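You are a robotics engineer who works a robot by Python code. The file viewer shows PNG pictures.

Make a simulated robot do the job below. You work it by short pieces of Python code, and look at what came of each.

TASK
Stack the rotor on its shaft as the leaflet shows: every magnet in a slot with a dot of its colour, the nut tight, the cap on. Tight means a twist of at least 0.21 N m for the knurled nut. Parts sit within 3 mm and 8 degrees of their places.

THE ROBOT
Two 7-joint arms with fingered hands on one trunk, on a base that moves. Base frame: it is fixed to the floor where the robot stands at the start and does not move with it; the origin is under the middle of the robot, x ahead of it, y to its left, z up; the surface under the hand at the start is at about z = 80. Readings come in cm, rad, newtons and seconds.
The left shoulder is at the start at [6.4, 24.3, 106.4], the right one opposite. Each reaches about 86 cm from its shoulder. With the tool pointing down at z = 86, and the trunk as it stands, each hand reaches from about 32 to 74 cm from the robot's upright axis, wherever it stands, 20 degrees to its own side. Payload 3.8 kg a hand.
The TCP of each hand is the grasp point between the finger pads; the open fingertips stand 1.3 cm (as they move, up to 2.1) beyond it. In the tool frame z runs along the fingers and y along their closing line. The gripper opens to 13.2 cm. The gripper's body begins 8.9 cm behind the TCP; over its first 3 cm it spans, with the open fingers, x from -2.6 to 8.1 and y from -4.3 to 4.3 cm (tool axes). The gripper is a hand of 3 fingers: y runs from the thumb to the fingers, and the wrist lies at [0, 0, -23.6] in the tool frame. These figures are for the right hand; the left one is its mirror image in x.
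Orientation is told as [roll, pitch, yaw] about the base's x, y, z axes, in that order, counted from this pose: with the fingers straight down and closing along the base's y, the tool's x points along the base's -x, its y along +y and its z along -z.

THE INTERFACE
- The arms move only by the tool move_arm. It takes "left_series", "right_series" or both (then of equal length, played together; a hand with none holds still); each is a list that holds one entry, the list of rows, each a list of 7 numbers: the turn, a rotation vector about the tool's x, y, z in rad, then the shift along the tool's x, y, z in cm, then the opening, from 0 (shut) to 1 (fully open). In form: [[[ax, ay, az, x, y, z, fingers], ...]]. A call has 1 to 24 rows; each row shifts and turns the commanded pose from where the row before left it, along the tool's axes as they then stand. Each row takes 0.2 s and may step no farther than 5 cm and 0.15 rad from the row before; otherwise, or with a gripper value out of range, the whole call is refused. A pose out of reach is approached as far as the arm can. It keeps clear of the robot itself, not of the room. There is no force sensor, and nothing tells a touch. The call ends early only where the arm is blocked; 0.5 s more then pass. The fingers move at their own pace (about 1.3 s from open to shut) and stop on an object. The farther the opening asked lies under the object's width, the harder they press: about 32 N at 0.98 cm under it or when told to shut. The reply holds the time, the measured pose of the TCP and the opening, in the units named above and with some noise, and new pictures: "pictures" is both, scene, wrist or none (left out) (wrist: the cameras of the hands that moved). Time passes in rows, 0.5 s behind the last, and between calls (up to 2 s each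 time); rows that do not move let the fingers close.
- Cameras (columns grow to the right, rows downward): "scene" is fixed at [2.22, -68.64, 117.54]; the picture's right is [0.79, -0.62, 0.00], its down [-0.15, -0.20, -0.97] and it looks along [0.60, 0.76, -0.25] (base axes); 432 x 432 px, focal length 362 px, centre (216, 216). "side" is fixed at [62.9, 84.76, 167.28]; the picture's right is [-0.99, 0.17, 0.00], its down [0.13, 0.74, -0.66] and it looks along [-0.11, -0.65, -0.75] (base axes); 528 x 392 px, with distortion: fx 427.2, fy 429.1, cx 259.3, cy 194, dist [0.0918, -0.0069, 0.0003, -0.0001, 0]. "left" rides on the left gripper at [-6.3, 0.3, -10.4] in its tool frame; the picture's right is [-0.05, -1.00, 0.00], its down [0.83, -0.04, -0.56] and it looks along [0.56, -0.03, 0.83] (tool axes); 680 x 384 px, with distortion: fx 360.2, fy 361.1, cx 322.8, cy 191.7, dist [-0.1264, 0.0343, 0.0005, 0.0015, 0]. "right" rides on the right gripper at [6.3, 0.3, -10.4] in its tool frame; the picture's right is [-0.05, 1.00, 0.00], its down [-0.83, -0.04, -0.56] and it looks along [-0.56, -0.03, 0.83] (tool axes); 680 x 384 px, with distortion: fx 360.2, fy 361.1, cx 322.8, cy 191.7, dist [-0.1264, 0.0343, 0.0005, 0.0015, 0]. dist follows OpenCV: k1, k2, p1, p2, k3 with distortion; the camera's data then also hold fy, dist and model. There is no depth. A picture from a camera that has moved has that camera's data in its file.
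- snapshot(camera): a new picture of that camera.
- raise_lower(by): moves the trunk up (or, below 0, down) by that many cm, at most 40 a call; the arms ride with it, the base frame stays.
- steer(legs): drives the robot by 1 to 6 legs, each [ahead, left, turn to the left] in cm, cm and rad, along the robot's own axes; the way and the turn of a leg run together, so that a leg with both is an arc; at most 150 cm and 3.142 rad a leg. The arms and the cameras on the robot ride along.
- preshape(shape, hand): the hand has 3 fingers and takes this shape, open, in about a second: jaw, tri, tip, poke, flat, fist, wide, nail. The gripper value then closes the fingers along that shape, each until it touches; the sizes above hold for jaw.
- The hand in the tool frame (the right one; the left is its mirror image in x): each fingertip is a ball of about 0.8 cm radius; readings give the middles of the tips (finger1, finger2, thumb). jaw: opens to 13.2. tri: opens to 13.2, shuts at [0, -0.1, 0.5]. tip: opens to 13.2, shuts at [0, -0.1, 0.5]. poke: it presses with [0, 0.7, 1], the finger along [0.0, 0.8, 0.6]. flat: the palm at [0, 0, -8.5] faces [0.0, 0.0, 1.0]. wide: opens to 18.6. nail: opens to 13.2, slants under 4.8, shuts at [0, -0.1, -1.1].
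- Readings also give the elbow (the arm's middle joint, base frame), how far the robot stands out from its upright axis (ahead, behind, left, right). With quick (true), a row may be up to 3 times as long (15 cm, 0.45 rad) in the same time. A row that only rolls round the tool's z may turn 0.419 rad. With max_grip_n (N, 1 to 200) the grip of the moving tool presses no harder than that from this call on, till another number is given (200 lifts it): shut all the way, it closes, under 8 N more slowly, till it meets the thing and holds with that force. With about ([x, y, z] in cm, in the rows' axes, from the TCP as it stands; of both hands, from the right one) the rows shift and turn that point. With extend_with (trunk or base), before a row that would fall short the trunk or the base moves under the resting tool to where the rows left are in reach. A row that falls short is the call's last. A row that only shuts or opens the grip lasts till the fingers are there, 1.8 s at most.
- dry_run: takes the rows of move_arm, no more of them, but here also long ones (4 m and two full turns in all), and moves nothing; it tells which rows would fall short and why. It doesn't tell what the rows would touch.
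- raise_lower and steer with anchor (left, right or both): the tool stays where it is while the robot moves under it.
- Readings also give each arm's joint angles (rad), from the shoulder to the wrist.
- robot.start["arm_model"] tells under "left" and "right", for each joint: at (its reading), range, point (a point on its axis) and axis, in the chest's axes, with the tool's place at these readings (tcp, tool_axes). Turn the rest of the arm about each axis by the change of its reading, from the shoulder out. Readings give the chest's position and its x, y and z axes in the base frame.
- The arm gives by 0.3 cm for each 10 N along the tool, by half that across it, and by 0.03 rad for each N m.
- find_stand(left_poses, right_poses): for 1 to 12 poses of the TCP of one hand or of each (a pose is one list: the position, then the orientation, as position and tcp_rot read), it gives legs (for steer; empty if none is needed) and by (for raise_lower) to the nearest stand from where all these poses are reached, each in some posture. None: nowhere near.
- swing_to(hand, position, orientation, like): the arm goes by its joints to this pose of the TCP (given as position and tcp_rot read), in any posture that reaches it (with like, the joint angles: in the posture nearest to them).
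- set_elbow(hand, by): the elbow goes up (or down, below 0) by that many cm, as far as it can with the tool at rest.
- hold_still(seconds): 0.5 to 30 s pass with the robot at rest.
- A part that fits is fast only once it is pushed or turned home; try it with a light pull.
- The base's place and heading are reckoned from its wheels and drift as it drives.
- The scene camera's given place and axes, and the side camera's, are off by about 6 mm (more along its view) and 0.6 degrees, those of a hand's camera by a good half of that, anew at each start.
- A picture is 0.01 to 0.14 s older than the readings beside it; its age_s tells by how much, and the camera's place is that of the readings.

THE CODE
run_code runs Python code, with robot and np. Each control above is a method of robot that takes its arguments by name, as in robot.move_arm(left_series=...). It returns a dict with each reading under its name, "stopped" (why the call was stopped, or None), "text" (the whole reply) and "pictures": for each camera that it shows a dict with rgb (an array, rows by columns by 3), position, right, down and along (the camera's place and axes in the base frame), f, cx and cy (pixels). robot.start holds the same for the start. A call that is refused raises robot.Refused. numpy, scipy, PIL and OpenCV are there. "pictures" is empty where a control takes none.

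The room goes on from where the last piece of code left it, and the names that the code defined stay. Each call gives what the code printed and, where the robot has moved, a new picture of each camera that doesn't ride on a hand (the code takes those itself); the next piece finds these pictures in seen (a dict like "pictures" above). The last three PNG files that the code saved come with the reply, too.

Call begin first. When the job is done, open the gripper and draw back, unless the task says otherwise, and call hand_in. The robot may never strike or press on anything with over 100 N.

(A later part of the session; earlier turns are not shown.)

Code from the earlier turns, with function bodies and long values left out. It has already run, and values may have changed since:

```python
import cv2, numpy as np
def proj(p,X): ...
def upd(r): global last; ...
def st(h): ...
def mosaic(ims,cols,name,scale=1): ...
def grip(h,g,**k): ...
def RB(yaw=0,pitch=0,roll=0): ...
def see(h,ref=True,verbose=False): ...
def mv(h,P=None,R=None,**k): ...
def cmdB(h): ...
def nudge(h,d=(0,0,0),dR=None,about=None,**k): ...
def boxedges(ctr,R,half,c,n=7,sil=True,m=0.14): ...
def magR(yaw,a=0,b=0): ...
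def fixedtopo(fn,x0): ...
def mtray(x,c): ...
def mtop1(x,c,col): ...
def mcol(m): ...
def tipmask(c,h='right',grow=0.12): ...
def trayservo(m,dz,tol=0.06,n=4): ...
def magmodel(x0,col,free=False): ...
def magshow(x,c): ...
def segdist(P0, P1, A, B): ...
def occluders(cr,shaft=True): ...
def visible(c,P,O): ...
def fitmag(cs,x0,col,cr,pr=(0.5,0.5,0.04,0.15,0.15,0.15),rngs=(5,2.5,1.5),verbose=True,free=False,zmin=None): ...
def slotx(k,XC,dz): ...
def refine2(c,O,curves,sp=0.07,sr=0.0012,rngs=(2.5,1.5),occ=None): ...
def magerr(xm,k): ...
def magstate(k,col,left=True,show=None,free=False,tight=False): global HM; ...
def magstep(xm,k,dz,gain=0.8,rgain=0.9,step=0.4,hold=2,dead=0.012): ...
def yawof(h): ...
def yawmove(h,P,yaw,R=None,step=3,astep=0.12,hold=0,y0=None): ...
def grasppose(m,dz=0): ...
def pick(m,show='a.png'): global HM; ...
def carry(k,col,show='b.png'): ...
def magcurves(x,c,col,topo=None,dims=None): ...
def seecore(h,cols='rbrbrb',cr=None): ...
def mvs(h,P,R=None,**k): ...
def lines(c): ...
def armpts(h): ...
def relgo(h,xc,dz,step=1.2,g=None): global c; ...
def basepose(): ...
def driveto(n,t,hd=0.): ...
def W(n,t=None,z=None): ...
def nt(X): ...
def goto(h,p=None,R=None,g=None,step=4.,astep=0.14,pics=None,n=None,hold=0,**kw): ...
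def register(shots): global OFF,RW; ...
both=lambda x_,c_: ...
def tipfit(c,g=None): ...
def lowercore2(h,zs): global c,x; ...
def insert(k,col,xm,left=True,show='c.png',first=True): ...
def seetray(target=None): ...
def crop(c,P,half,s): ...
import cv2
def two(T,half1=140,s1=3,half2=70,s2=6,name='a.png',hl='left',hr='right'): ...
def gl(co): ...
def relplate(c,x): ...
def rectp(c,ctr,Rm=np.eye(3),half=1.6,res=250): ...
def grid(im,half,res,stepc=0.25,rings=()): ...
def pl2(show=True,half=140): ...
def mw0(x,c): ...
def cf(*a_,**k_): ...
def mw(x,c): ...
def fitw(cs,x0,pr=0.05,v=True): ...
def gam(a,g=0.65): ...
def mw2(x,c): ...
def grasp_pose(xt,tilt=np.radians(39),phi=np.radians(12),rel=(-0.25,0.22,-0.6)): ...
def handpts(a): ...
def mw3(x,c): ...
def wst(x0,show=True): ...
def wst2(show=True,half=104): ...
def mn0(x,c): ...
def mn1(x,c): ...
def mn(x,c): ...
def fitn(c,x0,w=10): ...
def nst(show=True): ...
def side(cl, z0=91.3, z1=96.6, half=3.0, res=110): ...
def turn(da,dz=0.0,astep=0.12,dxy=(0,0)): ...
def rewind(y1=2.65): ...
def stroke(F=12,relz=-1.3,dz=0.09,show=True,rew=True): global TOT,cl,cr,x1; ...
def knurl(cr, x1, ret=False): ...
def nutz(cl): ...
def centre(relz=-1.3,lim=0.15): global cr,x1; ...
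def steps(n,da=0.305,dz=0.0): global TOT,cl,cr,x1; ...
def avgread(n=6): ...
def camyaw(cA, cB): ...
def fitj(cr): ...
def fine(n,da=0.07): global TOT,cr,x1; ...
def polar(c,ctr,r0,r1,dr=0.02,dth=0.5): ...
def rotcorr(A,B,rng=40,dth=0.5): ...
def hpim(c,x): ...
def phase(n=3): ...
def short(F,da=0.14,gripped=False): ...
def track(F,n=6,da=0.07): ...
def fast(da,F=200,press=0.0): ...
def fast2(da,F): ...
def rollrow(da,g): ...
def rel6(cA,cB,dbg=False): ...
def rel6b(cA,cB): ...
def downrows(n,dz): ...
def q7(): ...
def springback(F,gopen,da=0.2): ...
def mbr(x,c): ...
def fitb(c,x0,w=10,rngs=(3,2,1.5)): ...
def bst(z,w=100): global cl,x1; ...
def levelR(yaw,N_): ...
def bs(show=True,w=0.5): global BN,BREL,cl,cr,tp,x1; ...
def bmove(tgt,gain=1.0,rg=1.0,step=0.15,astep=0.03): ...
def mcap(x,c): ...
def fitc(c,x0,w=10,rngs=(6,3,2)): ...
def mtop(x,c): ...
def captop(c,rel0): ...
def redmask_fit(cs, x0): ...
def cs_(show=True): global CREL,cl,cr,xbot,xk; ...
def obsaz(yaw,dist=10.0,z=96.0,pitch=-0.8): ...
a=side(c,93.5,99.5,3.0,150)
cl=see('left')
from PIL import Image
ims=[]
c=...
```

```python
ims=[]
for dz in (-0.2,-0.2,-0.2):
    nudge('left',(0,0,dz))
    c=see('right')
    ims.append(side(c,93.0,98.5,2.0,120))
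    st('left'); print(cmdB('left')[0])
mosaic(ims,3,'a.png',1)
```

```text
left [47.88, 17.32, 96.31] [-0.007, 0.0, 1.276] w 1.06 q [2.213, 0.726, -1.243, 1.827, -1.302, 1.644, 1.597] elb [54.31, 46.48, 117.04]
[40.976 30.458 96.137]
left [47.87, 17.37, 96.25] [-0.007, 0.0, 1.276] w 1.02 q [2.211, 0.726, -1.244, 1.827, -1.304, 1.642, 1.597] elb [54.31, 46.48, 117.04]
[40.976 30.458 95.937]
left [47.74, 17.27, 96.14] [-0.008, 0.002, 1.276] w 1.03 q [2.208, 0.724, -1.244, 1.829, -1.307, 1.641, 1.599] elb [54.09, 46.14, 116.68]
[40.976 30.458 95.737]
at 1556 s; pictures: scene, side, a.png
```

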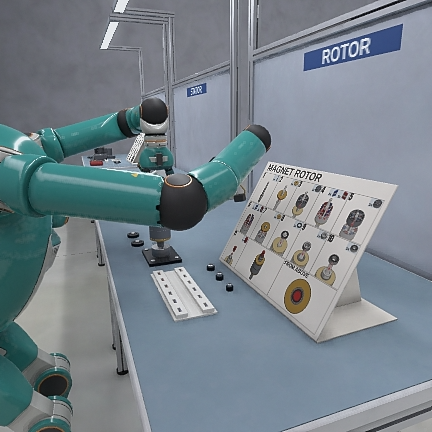

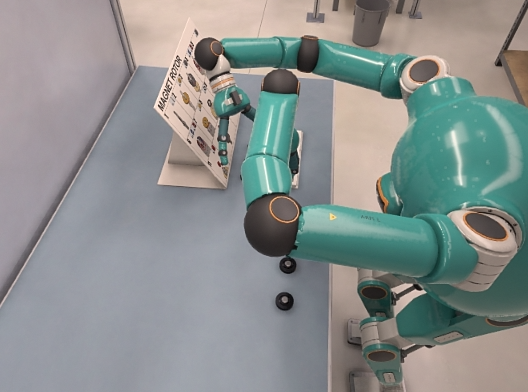

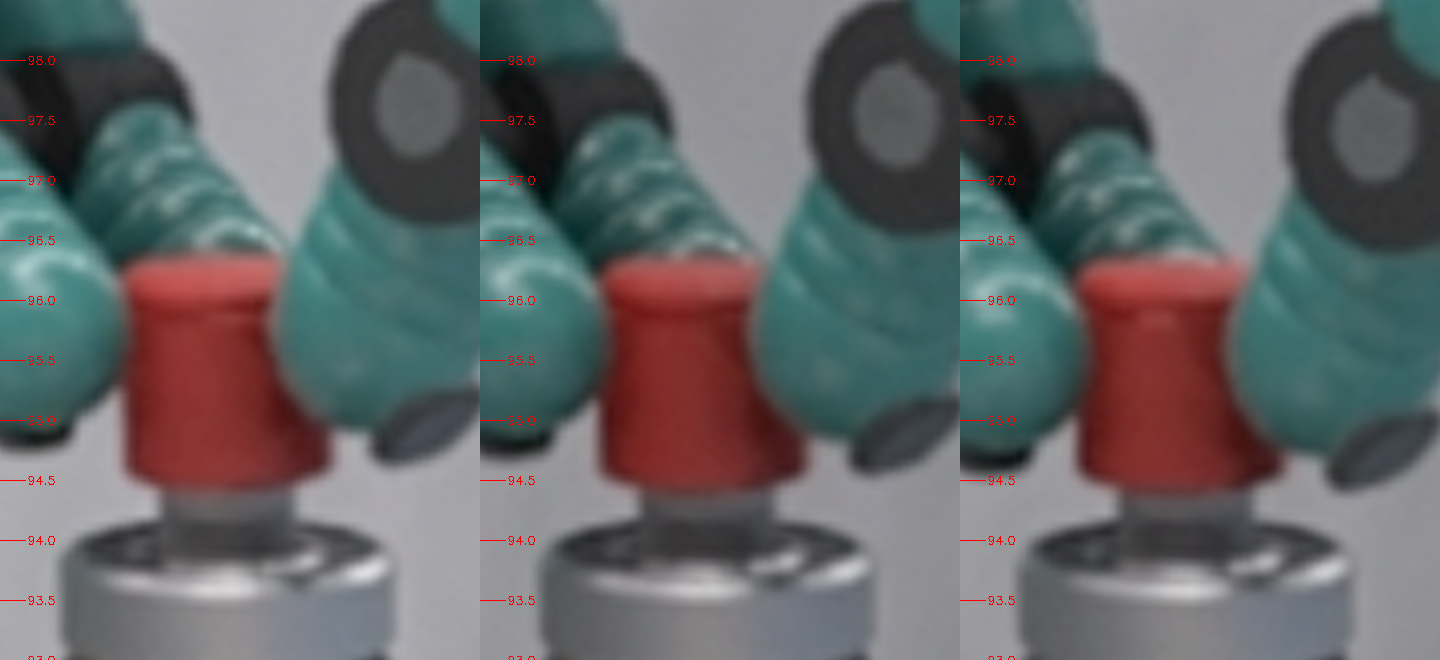

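```python
nudge('left',(0,0,0.15))
grip('left',0.28)
nudge('left',(0,0,4.0))
c=see('right')
a=side(c,92.0,99.5,3.0,120)
Image.fromarray(a).save('a.png')
grip('left',0.0,max_grip_n=20)
cl=see('left'); print(cl['P'],cl['tips'],cmdB('left')[0])
Image.fromarray(gam(cl['rgb'],.8)).resize((1360,768)).save('b.png')
```

```text
[41.013 30.647 99.974] [[-1.21  0.26  0.49]
 [ 1.28  0.4   0.49]
 [-0.03 -0.57  0.36]] [40.976 30.458 99.887]
at 1560 s; pictures: scene, side, a.png, b.png
```

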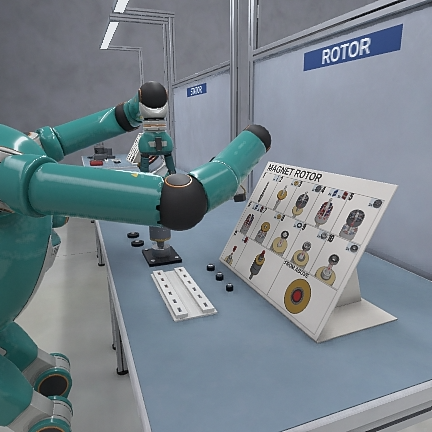

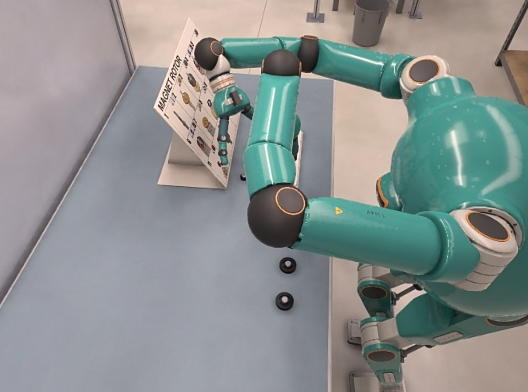

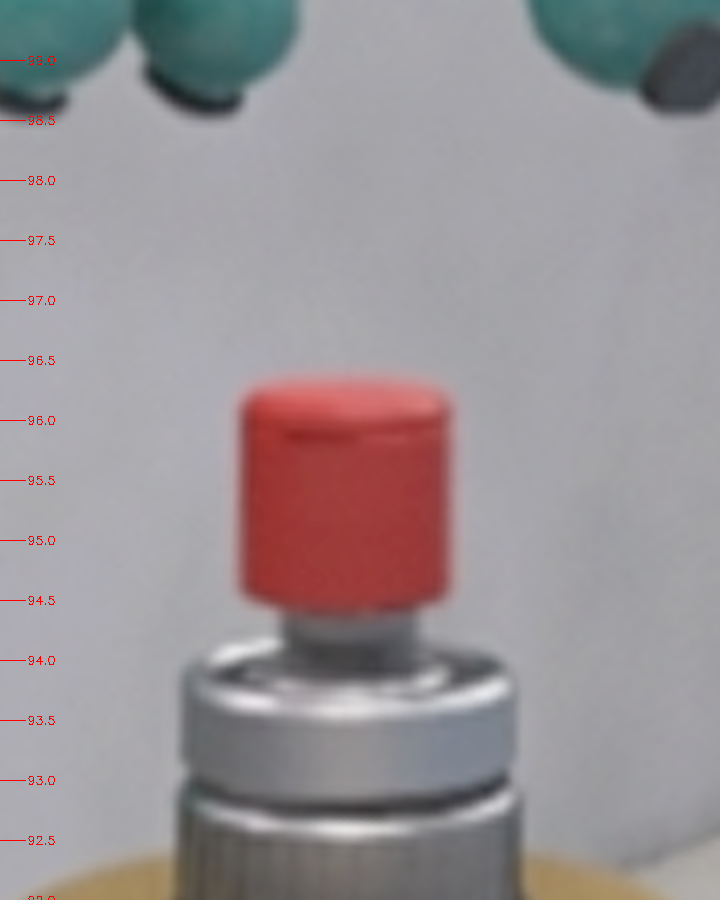

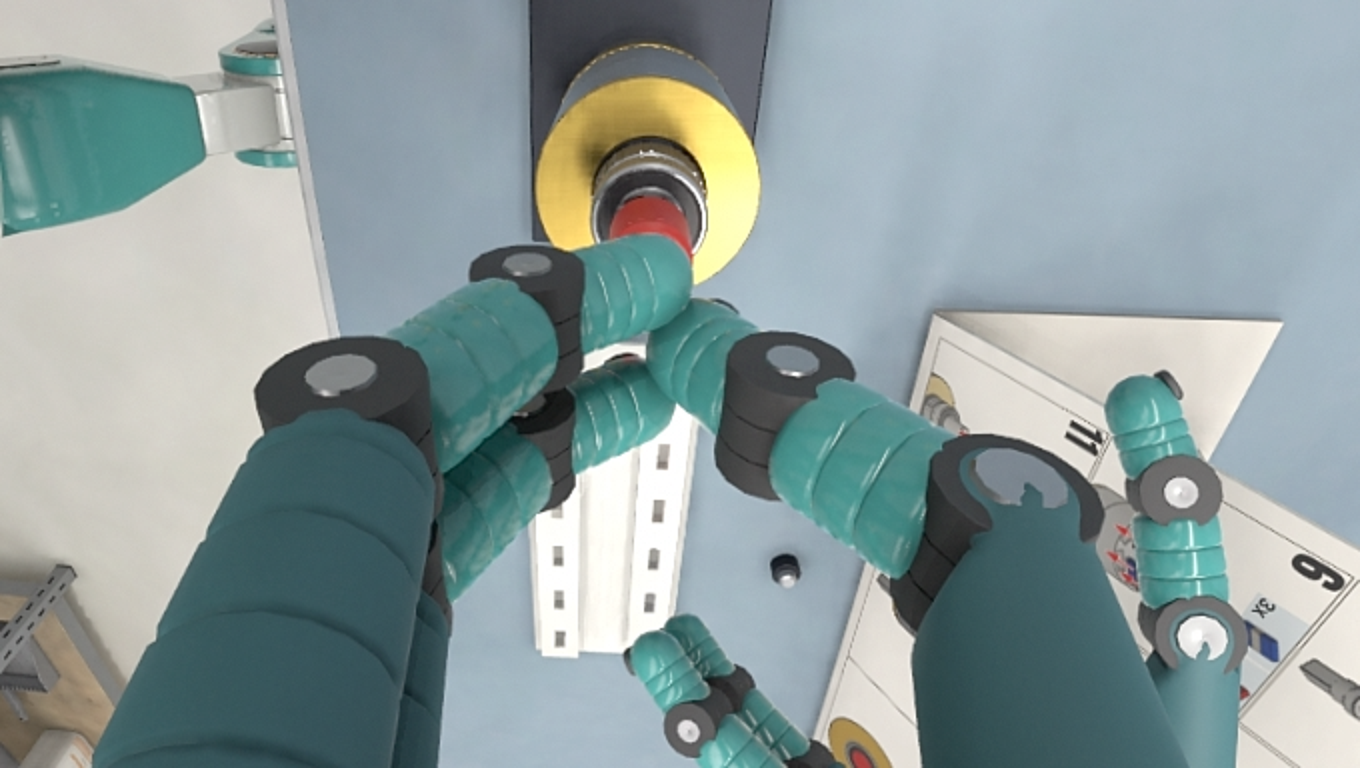

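```python
P,R=cmdB('left')
mv('left',np.array([40.976-0.72,30.46,97.8]),R)
ims=[]
for z in (97.35,97.0,96.65):
    mv('left',np.array([40.976-0.72,30.46,z]),R)
    c=see('right')
    ims.append(side(c,93.0,98.5,2.0,120))
    cl=see('left'); print(z,cl['P'],cl['tips'].ravel()); st('left')
mosaic(ims,3,'a.png',1)
```

```text
97.35 [40.251 30.635 97.526] [-1.15  0.09  0.41  1.22  0.14  0.41 -0.01 -0.31  0.2 ]
left [47.05, 17.6, 97.45] [-0.009, -0.003, 1.277] w 0.0 q [2.231, 0.728, -1.223, 1.836, -1.278, 1.662, 1.616] elb [54.22, 46.19, 117.8]
97.0 [40.228 30.674 97.435] [-1.15  0.09  0.41  1.22  0.14  0.41 -0.01 -0.31  0.2 ]
left [47.07, 17.63, 97.42] [-0.012, 0.0, 1.276] w 0.0 q [2.229, 0.73, -1.223, 1.84, -1.281, 1.66, 1.616] elb [54.04, 46.54, 117.75]
DEV left [-0.046  0.154  0.76 ] 0.013
96.65 [40.251 30.629 97.47 ] [-1.15  0.09  0.41  1.22  0.14  0.41 -0.01 -0.31  0.2 ]
left [47.05, 17.59, 97.41] [-0.012, 0.002, 1.28] w 0.0 q [2.229, 0.728, -1.223, 1.84, -1.283, 1.658, 1.618] elb [53.99, 46.33, 117.56]
at 1562 s; pictures: scene, side, a.png
```

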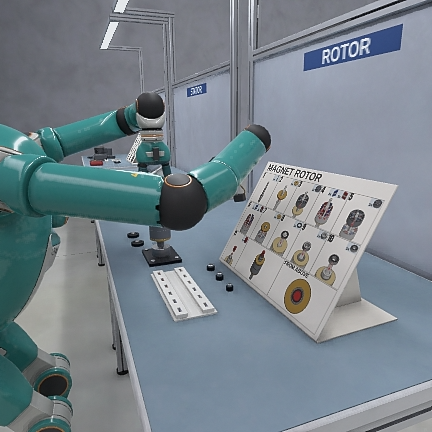

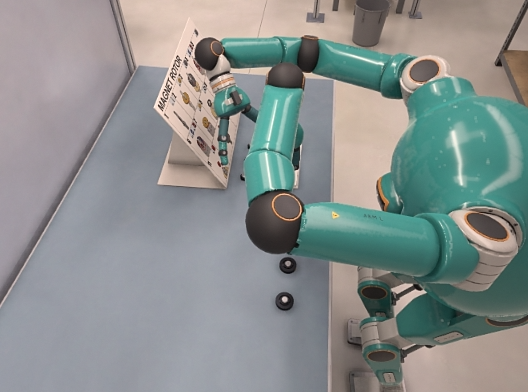

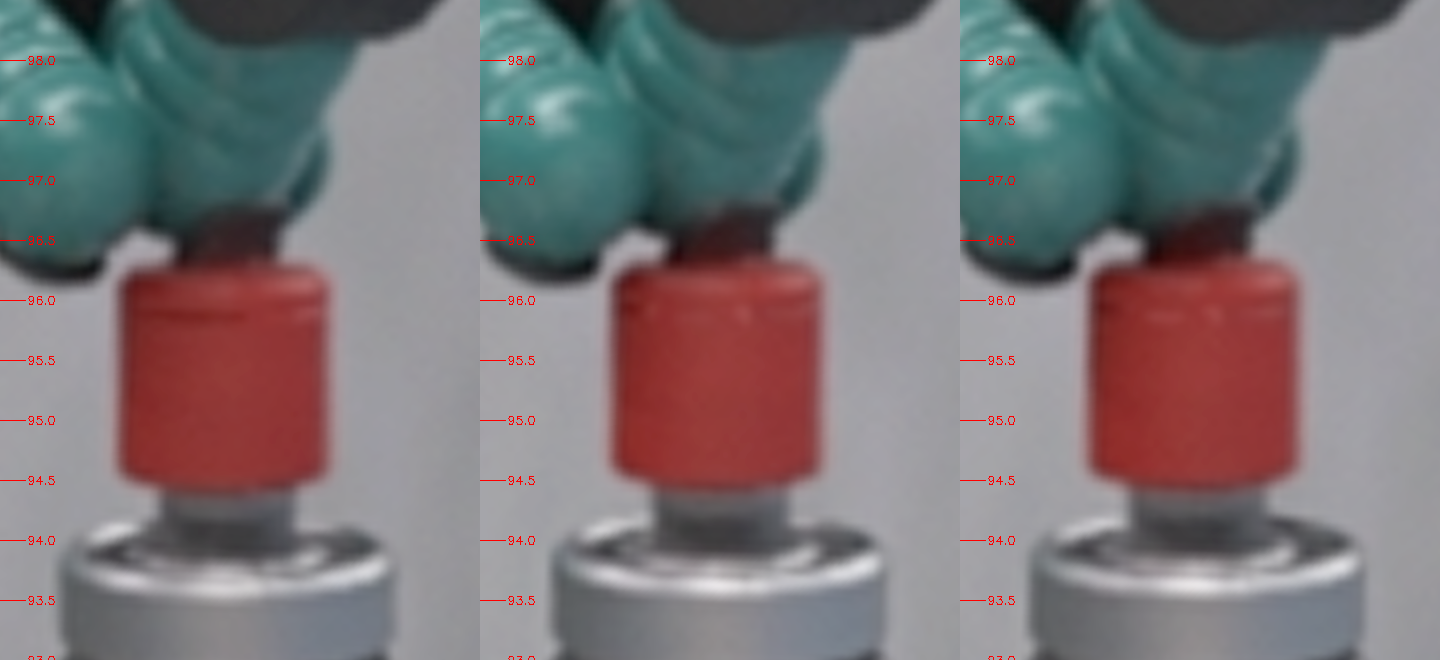

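```python
P,R=cmdB('left')
mv('left',np.array([40.976-0.72,30.46,96.4]),R)
c=see('right'); ims=[side(c,92.5,98.0,2.0,120)]
st('left')
mv('left',np.array([40.976-0.72,30.46,98.0]),R)
mv('left',np.array([40.976-0.72,30.46,103.0]),R)
c=see('right'); ims.append(side(c,92.5,98.0,2.0,120))
mosaic(ims,2,'a.png',1)
Image.fromarray(side(c,80,98.0,7.0,55)).save('b.png')
st('left')
```

```text
DEV left [-0.029  0.065  1.11 ] 0.015
left [47.04, 17.5, 97.51] [-0.014, 0.002, 1.28] w 0.0 q [2.227, 0.728, -1.223, 1.841, -1.286, 1.658, 1.62] elb [53.99, 46.33, 117.56]
left [47.14, 17.56, 103.06] [-0.01, -0.001, 1.277] w 0.0 q [2.314, 0.731, -1.166, 1.752, -1.19, 1.751, 1.585] elb [53.01, 46.06, 120.44]
at 1564 s; pictures: scene, side, a.png, b.png
```

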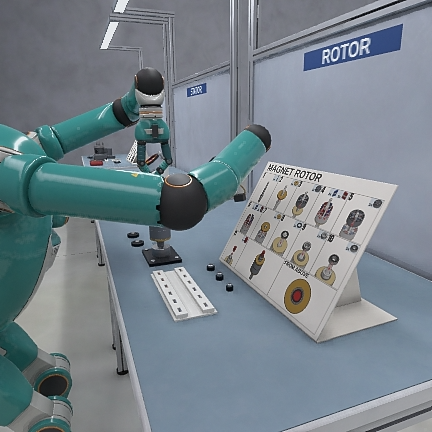

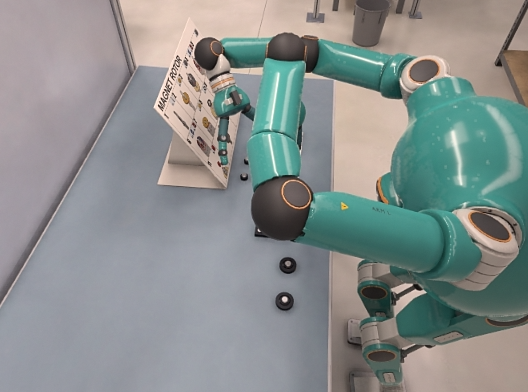

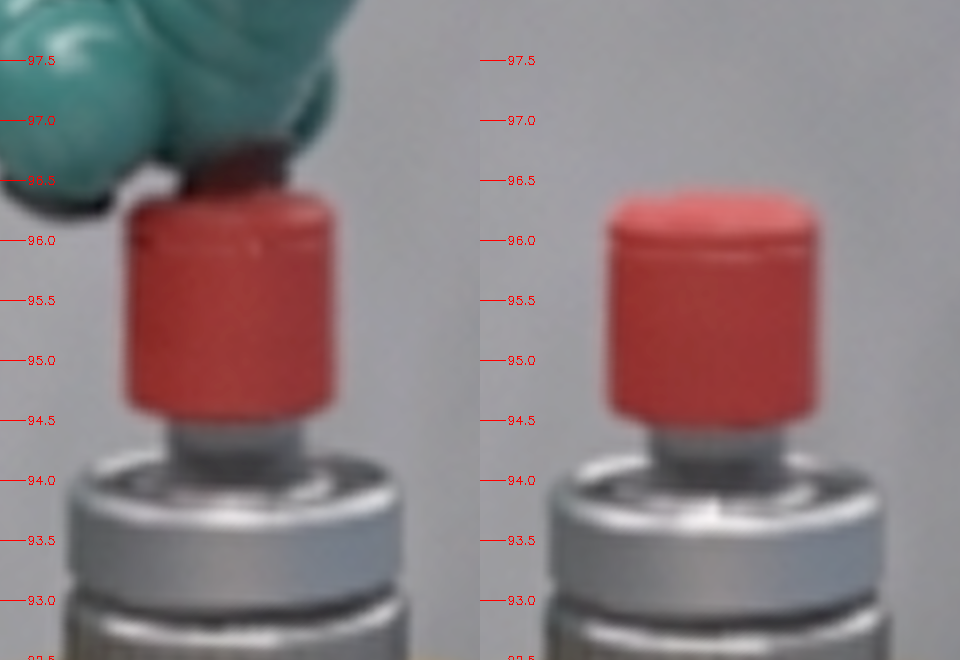

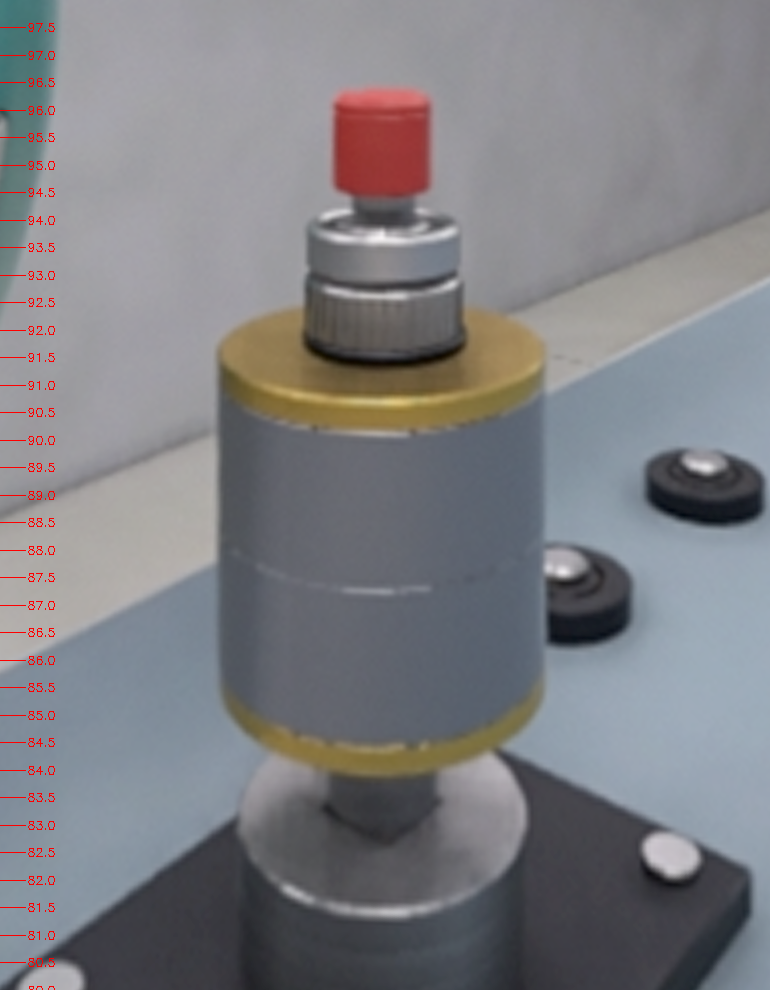

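```python
P,R=cmdB('left')
mv('left',np.array([40.3,33,108.0]),R)
grip('left',1.0,max_grip_n=200)
P,R=obsaz(1.9,11.5,97.0); mvs('right',P,R)
P,R=obsaz(1.57,13,98.0); mvs('right',P,R)
st('right'); st('left')
c=see('right')
Image.fromarray(side(c,80,98.0,7.0,55)).save('b.png')
```

```text
right [43.76, 5.08, 98.22] [-0.003, -0.797, 1.26] w 13.21 q [1.281, 1.653, -0.543, 2.18, 2.279, -1.04, -2.29] elb [13.04, -26.64, 110.79]
left [47.9, 19.88, 108.09] [-0.007, -0.003, 1.278] w 13.02 q [2.44, 0.819, -1.19, 1.702, -1.072, 1.798, 1.508] elb [51.77, 48.54, 123.56]
at 1568 s; pictures: scene, side, b.png
```

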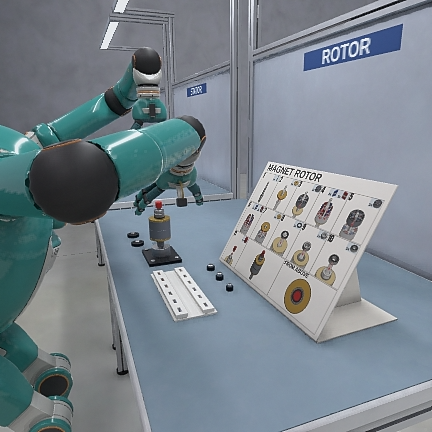

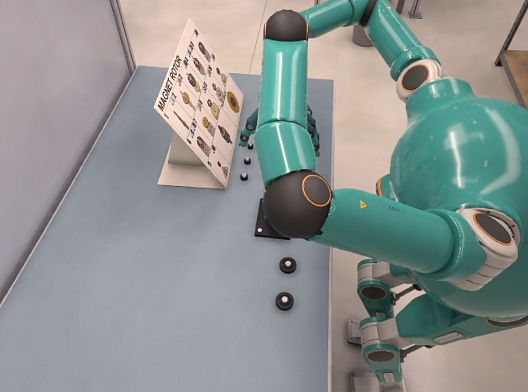

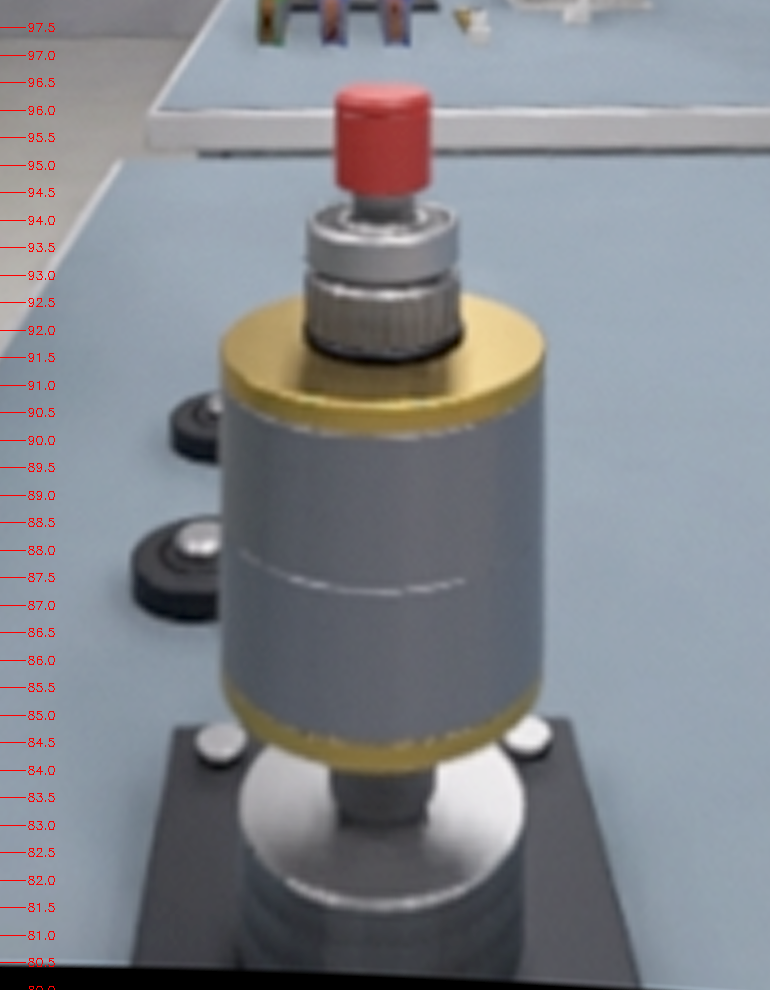

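```python
mvs('right',np.array([40.,10.,102.]),RB(1.0,-0.7))
mvs('right',np.array([43.,6.,101.]),RB(0.0,-0.6))
c=see('right',ref=False)
Image.fromarray(gam(c['rgb'],1.0)).resize((2040,1152),Image.LANCZOS).save('a.png')
st('right')
```

```text
DEV right [-0.497 -0.085  0.52 ] 0.017
right [42.14, -6.72, 101.54] [-0.005, -0.604, -0.307] w 13.21 q [0.745, 2.499, 0.023, 2.459, 1.801, -0.792, -0.389] elb [3.97, -14.45, 131.47]
at 1571 s; pictures: scene, side
```

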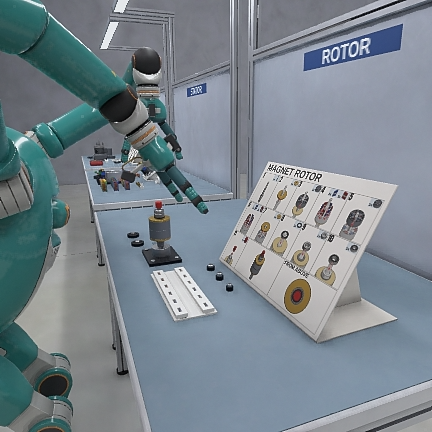

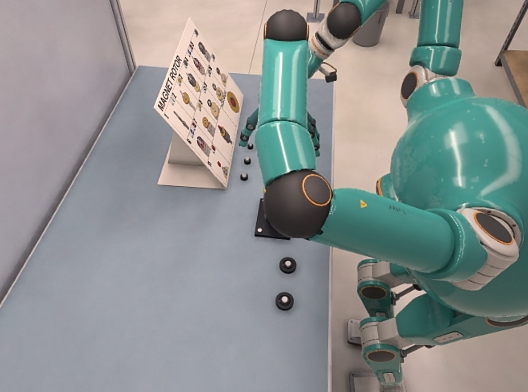

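```python
Image.fromarray(c['rgb']).resize((1360,768),Image.LANCZOS).save('a.png')
```

```text
at 1571 s; pictures: a.png
```

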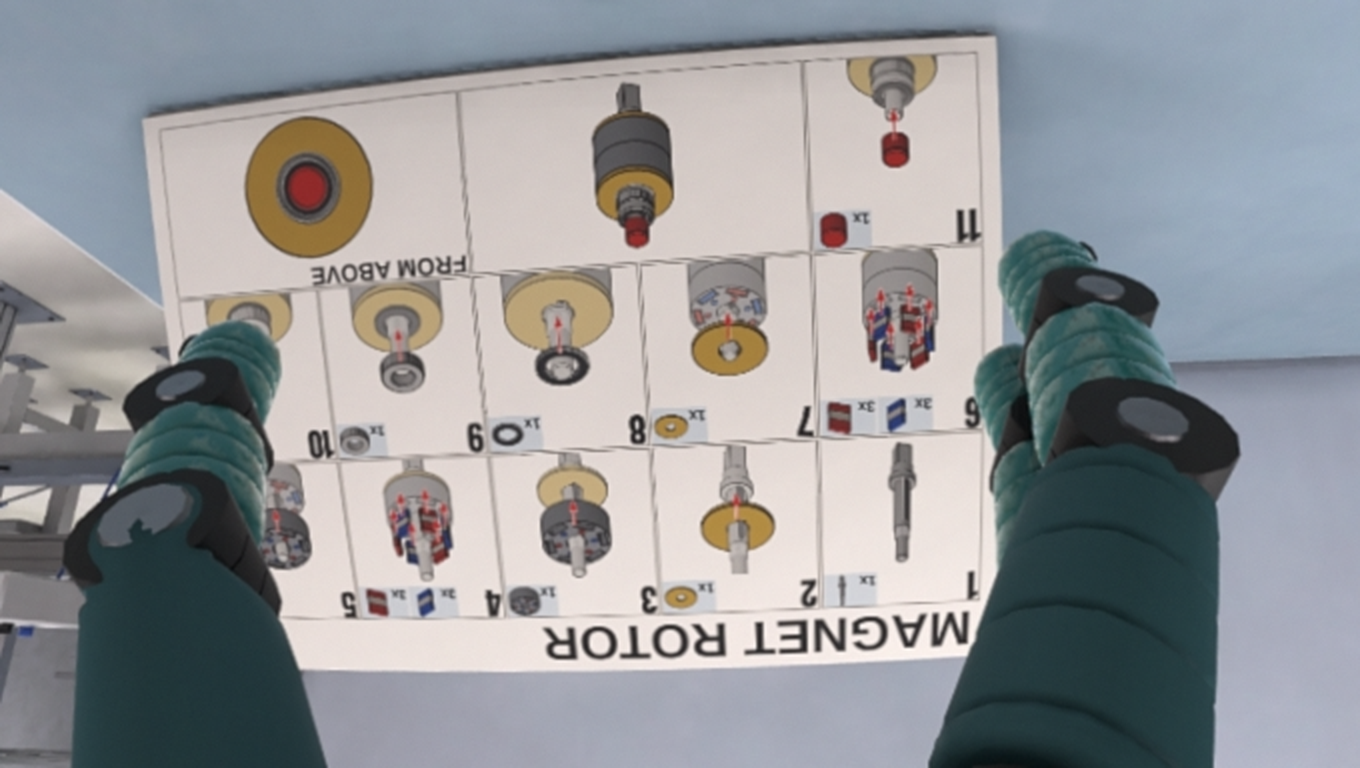

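```python
mvs('right',np.array([53.,3.,93.]),RB(0.0,-0.75))
c=see('right',ref=False)
im=c['rgb'][::-1,::-1]
Image.fromarray(im).resize((1360,768),Image.LANCZOS).save('a.png')
st('right')
```

```text
DEV right [-0.377 -0.294  0.57 ] 0.018
right [50.82, -12.72, 93.57] [-0.005, -0.754, -0.309] w 13.21 q [0.068, 2.335, 0.291, 2.286, 1.045, -0.716, 0.002] elb [12.61, -19.52, 126.33]
at 1573 s; pictures: scene, side, a.png
```

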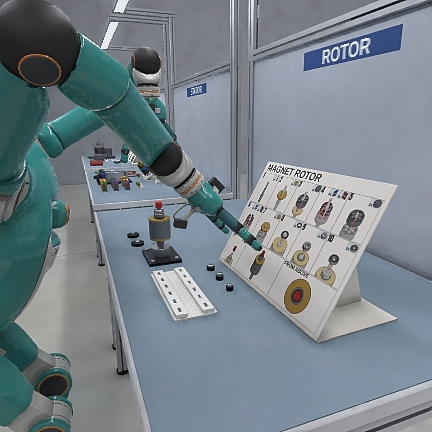

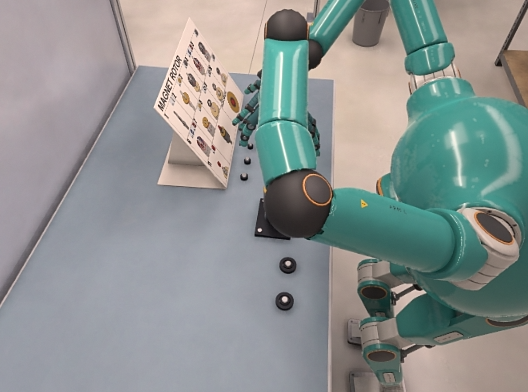

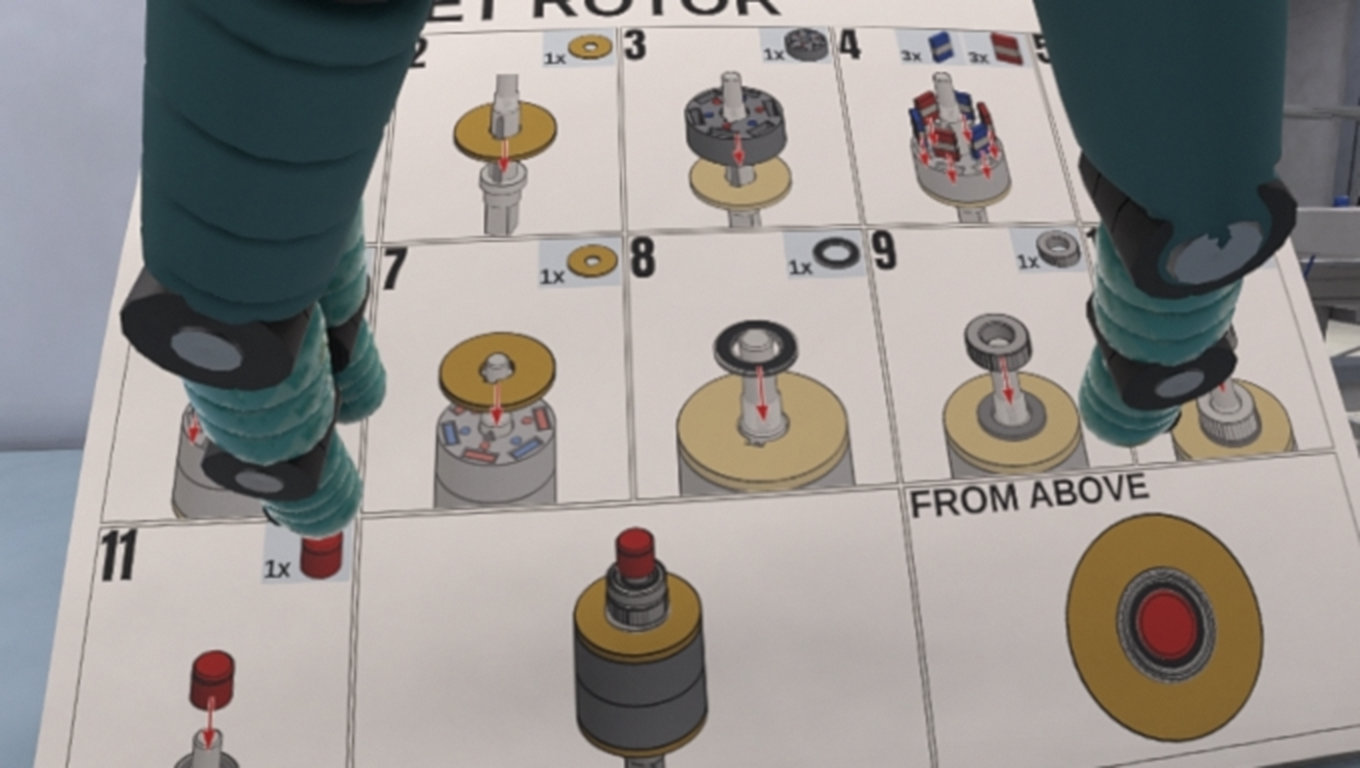

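```python
ims=[]
acc=np.zeros(c['rgb'].shape,float)
for i in range(4):
    acc+=see('right',ref=False)['rgb']
im=(acc/4).astype(np.uint8)[::-1,::-1]
cr=im[255:384,270:370]
Image.fromarray(gam(np.ascontiguousarray(cr),.75)).resize((800,1032),Image.BICUBIC).save('a.png')
```

```text
at 1573 s; pictures: a.png
```

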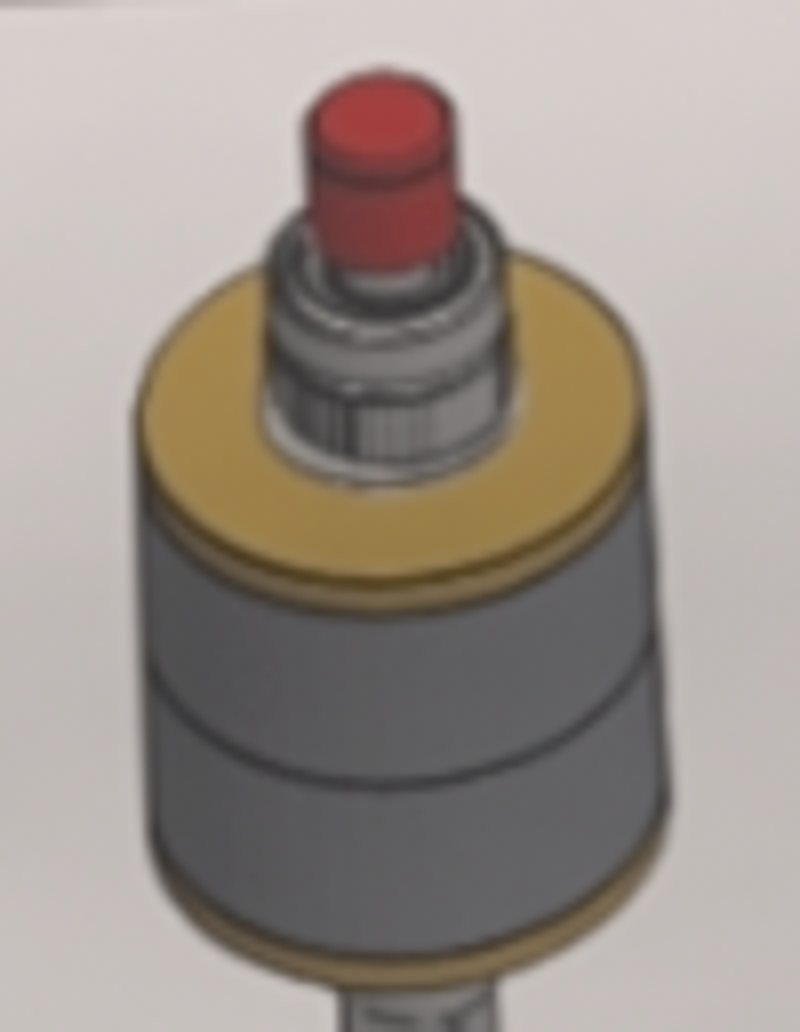

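```python
u_=np.array([71.3-55.4,0,106-80.1]);u_/=np.linalg.norm(u_)
O_=np.array([55.4,0,80.1]);res=80
A_,B_=np.meshgrid(np.arange(8,-4,-1/res),np.arange(13,0.5,-1/res))
pts=O_+A_.ravel()[:,None]*np.array([0,1,0.])+B_.ravel()[:,None]*u_
uv=np.array(proj(c,pts)).reshape(-1,2).astype(np.float32)
im=cv2.remap((acc/4).astype(np.uint8),uv[:,0].reshape(A_.shape),uv[:,1].reshape(A_.shape),cv2.INTER_CUBIC)
Image.fromarray(gam(im,.75)).save('a.png')
mvs('right',np.array([43.,0.,102.]),RB(0.0,-0.5))
st('right')
```

```text
right [40.42, -12.43, 102.37] [-0.004, -0.506, -0.304] w 13.21 q [1.045, 2.286, -0.251, 2.34, 1.894, -1.063, -0.695] elb [1.58, -19.29, 125.96]
at 1574 s; pictures: scene, side, a.png
```

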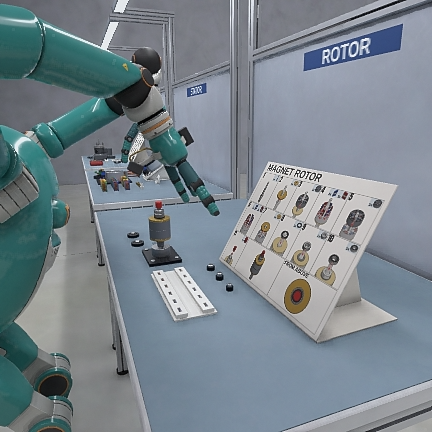

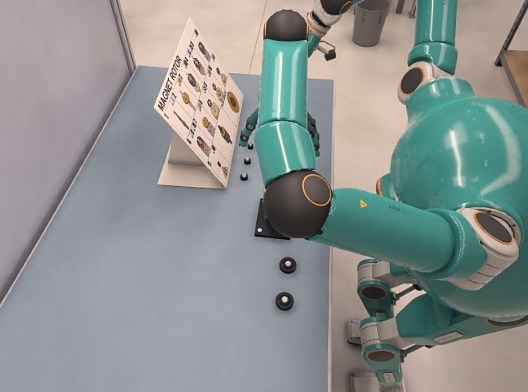

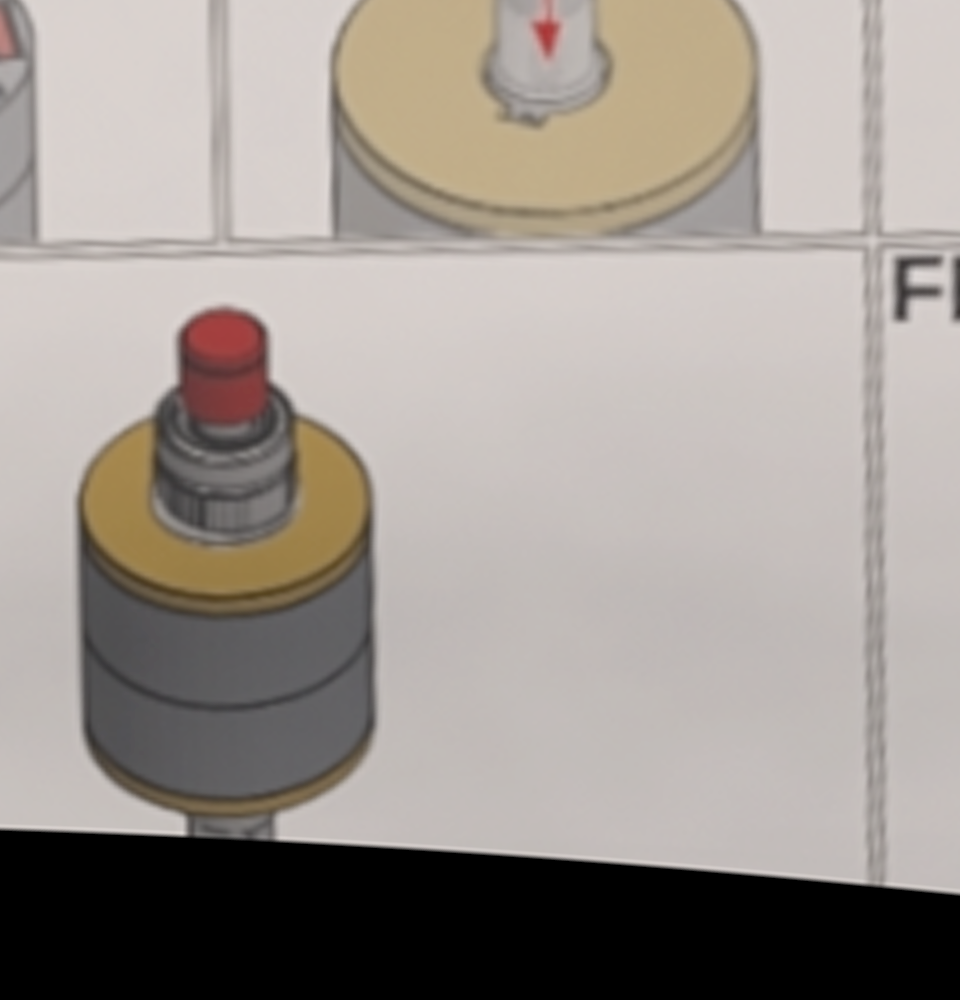

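```python
P,R=cmdB('left')
mvs('left',np.array([40.,34.,113.]),R)
cl=see('left',ref=False)
Image.fromarray(gam(cl['rgb'],.9)).resize((1360,768)).save('a.png')
mvs('left',np.array([36.,52.,112.]),R)
mvs('right',np.array([40.,-6.,106.]),RB(0.0,-0.4))
upd(robot.hold_still(seconds=2))
st('left');st('right')
s_=robot.snapshot(camera='scene')['pictures']['scene']['rgb']
Image.fromarray(s_[170:340,100:270]).resize((850,850),Image.BICUBIC).save('b.png')
```

```text
DEV right [-0.525 -0.031  0.51 ] 0.015
left [49.19, 39.49, 112.14] [-0.01, -0.001, 1.277] w 13.02 q [2.428, 1.4, -1.114, 1.988, -0.895, 1.939, 1.292] elb [47.36, 66.65, 123.28]
right [35.71, -17.25, 106.49] [0.0, -0.409, -0.307] w 13.21 q [1.396, 2.347, -0.552, 2.201, 2.087, -1.274, -1.014] elb [-2.46, -18.69, 124.56]
at 1579 s; pictures: scene, side, a.png, b.png
```

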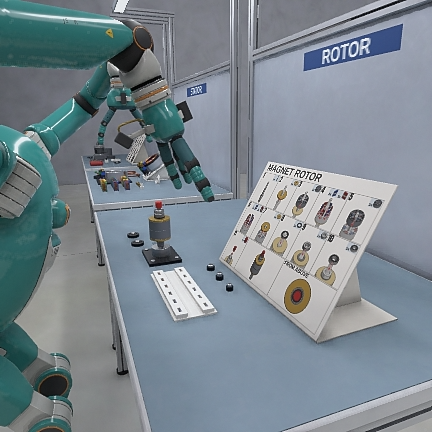

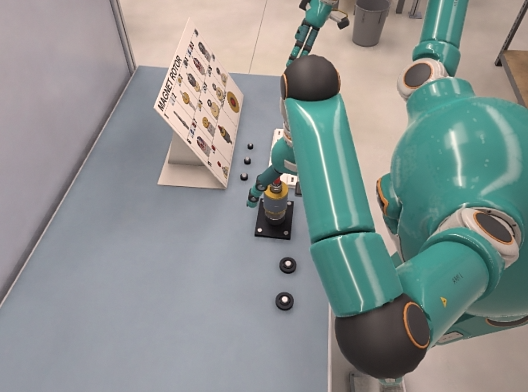

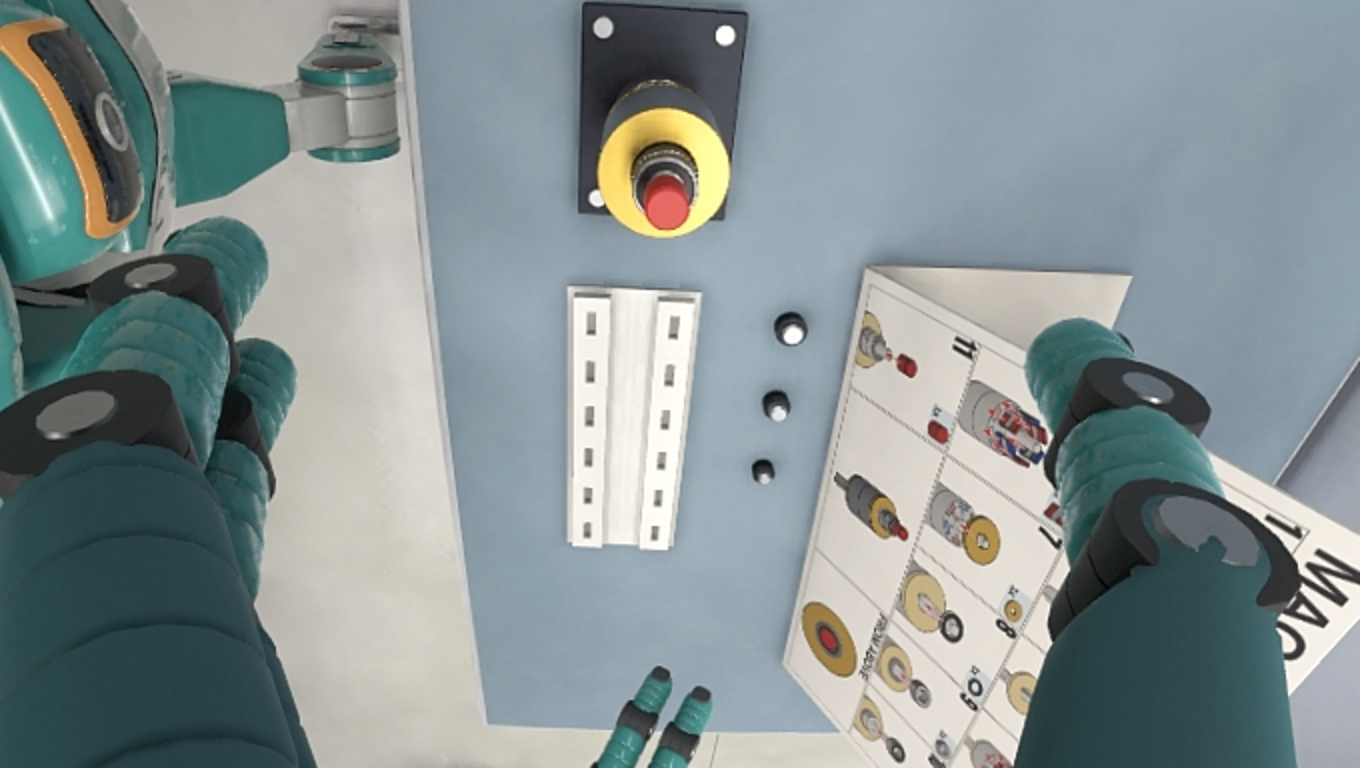

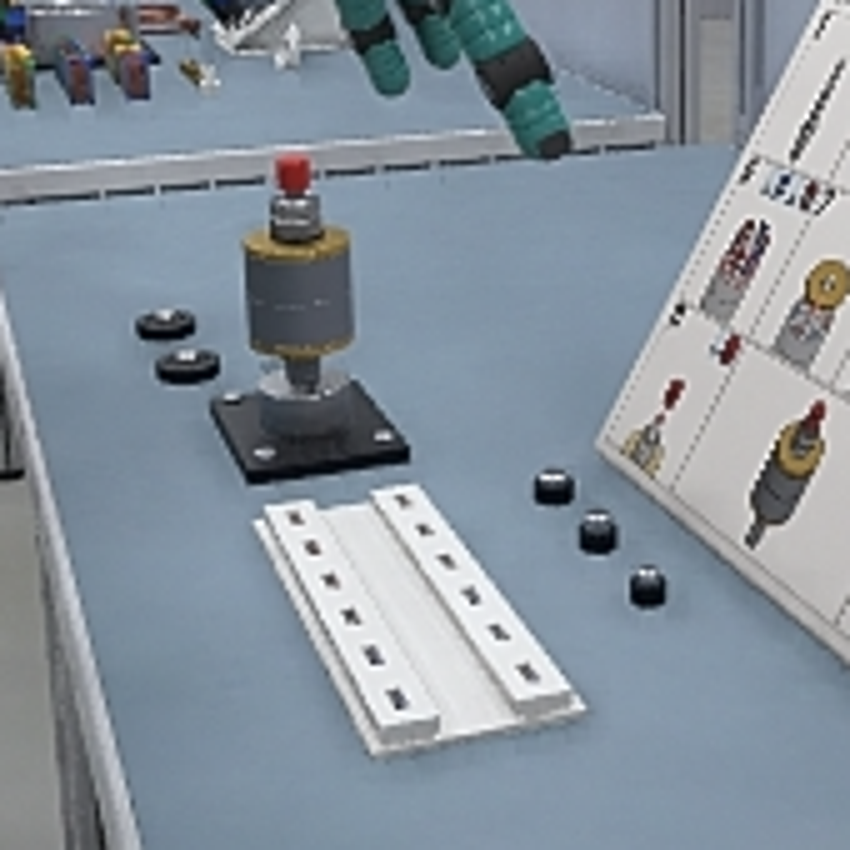

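Request:
hand_in()

```text
Handed in.
```

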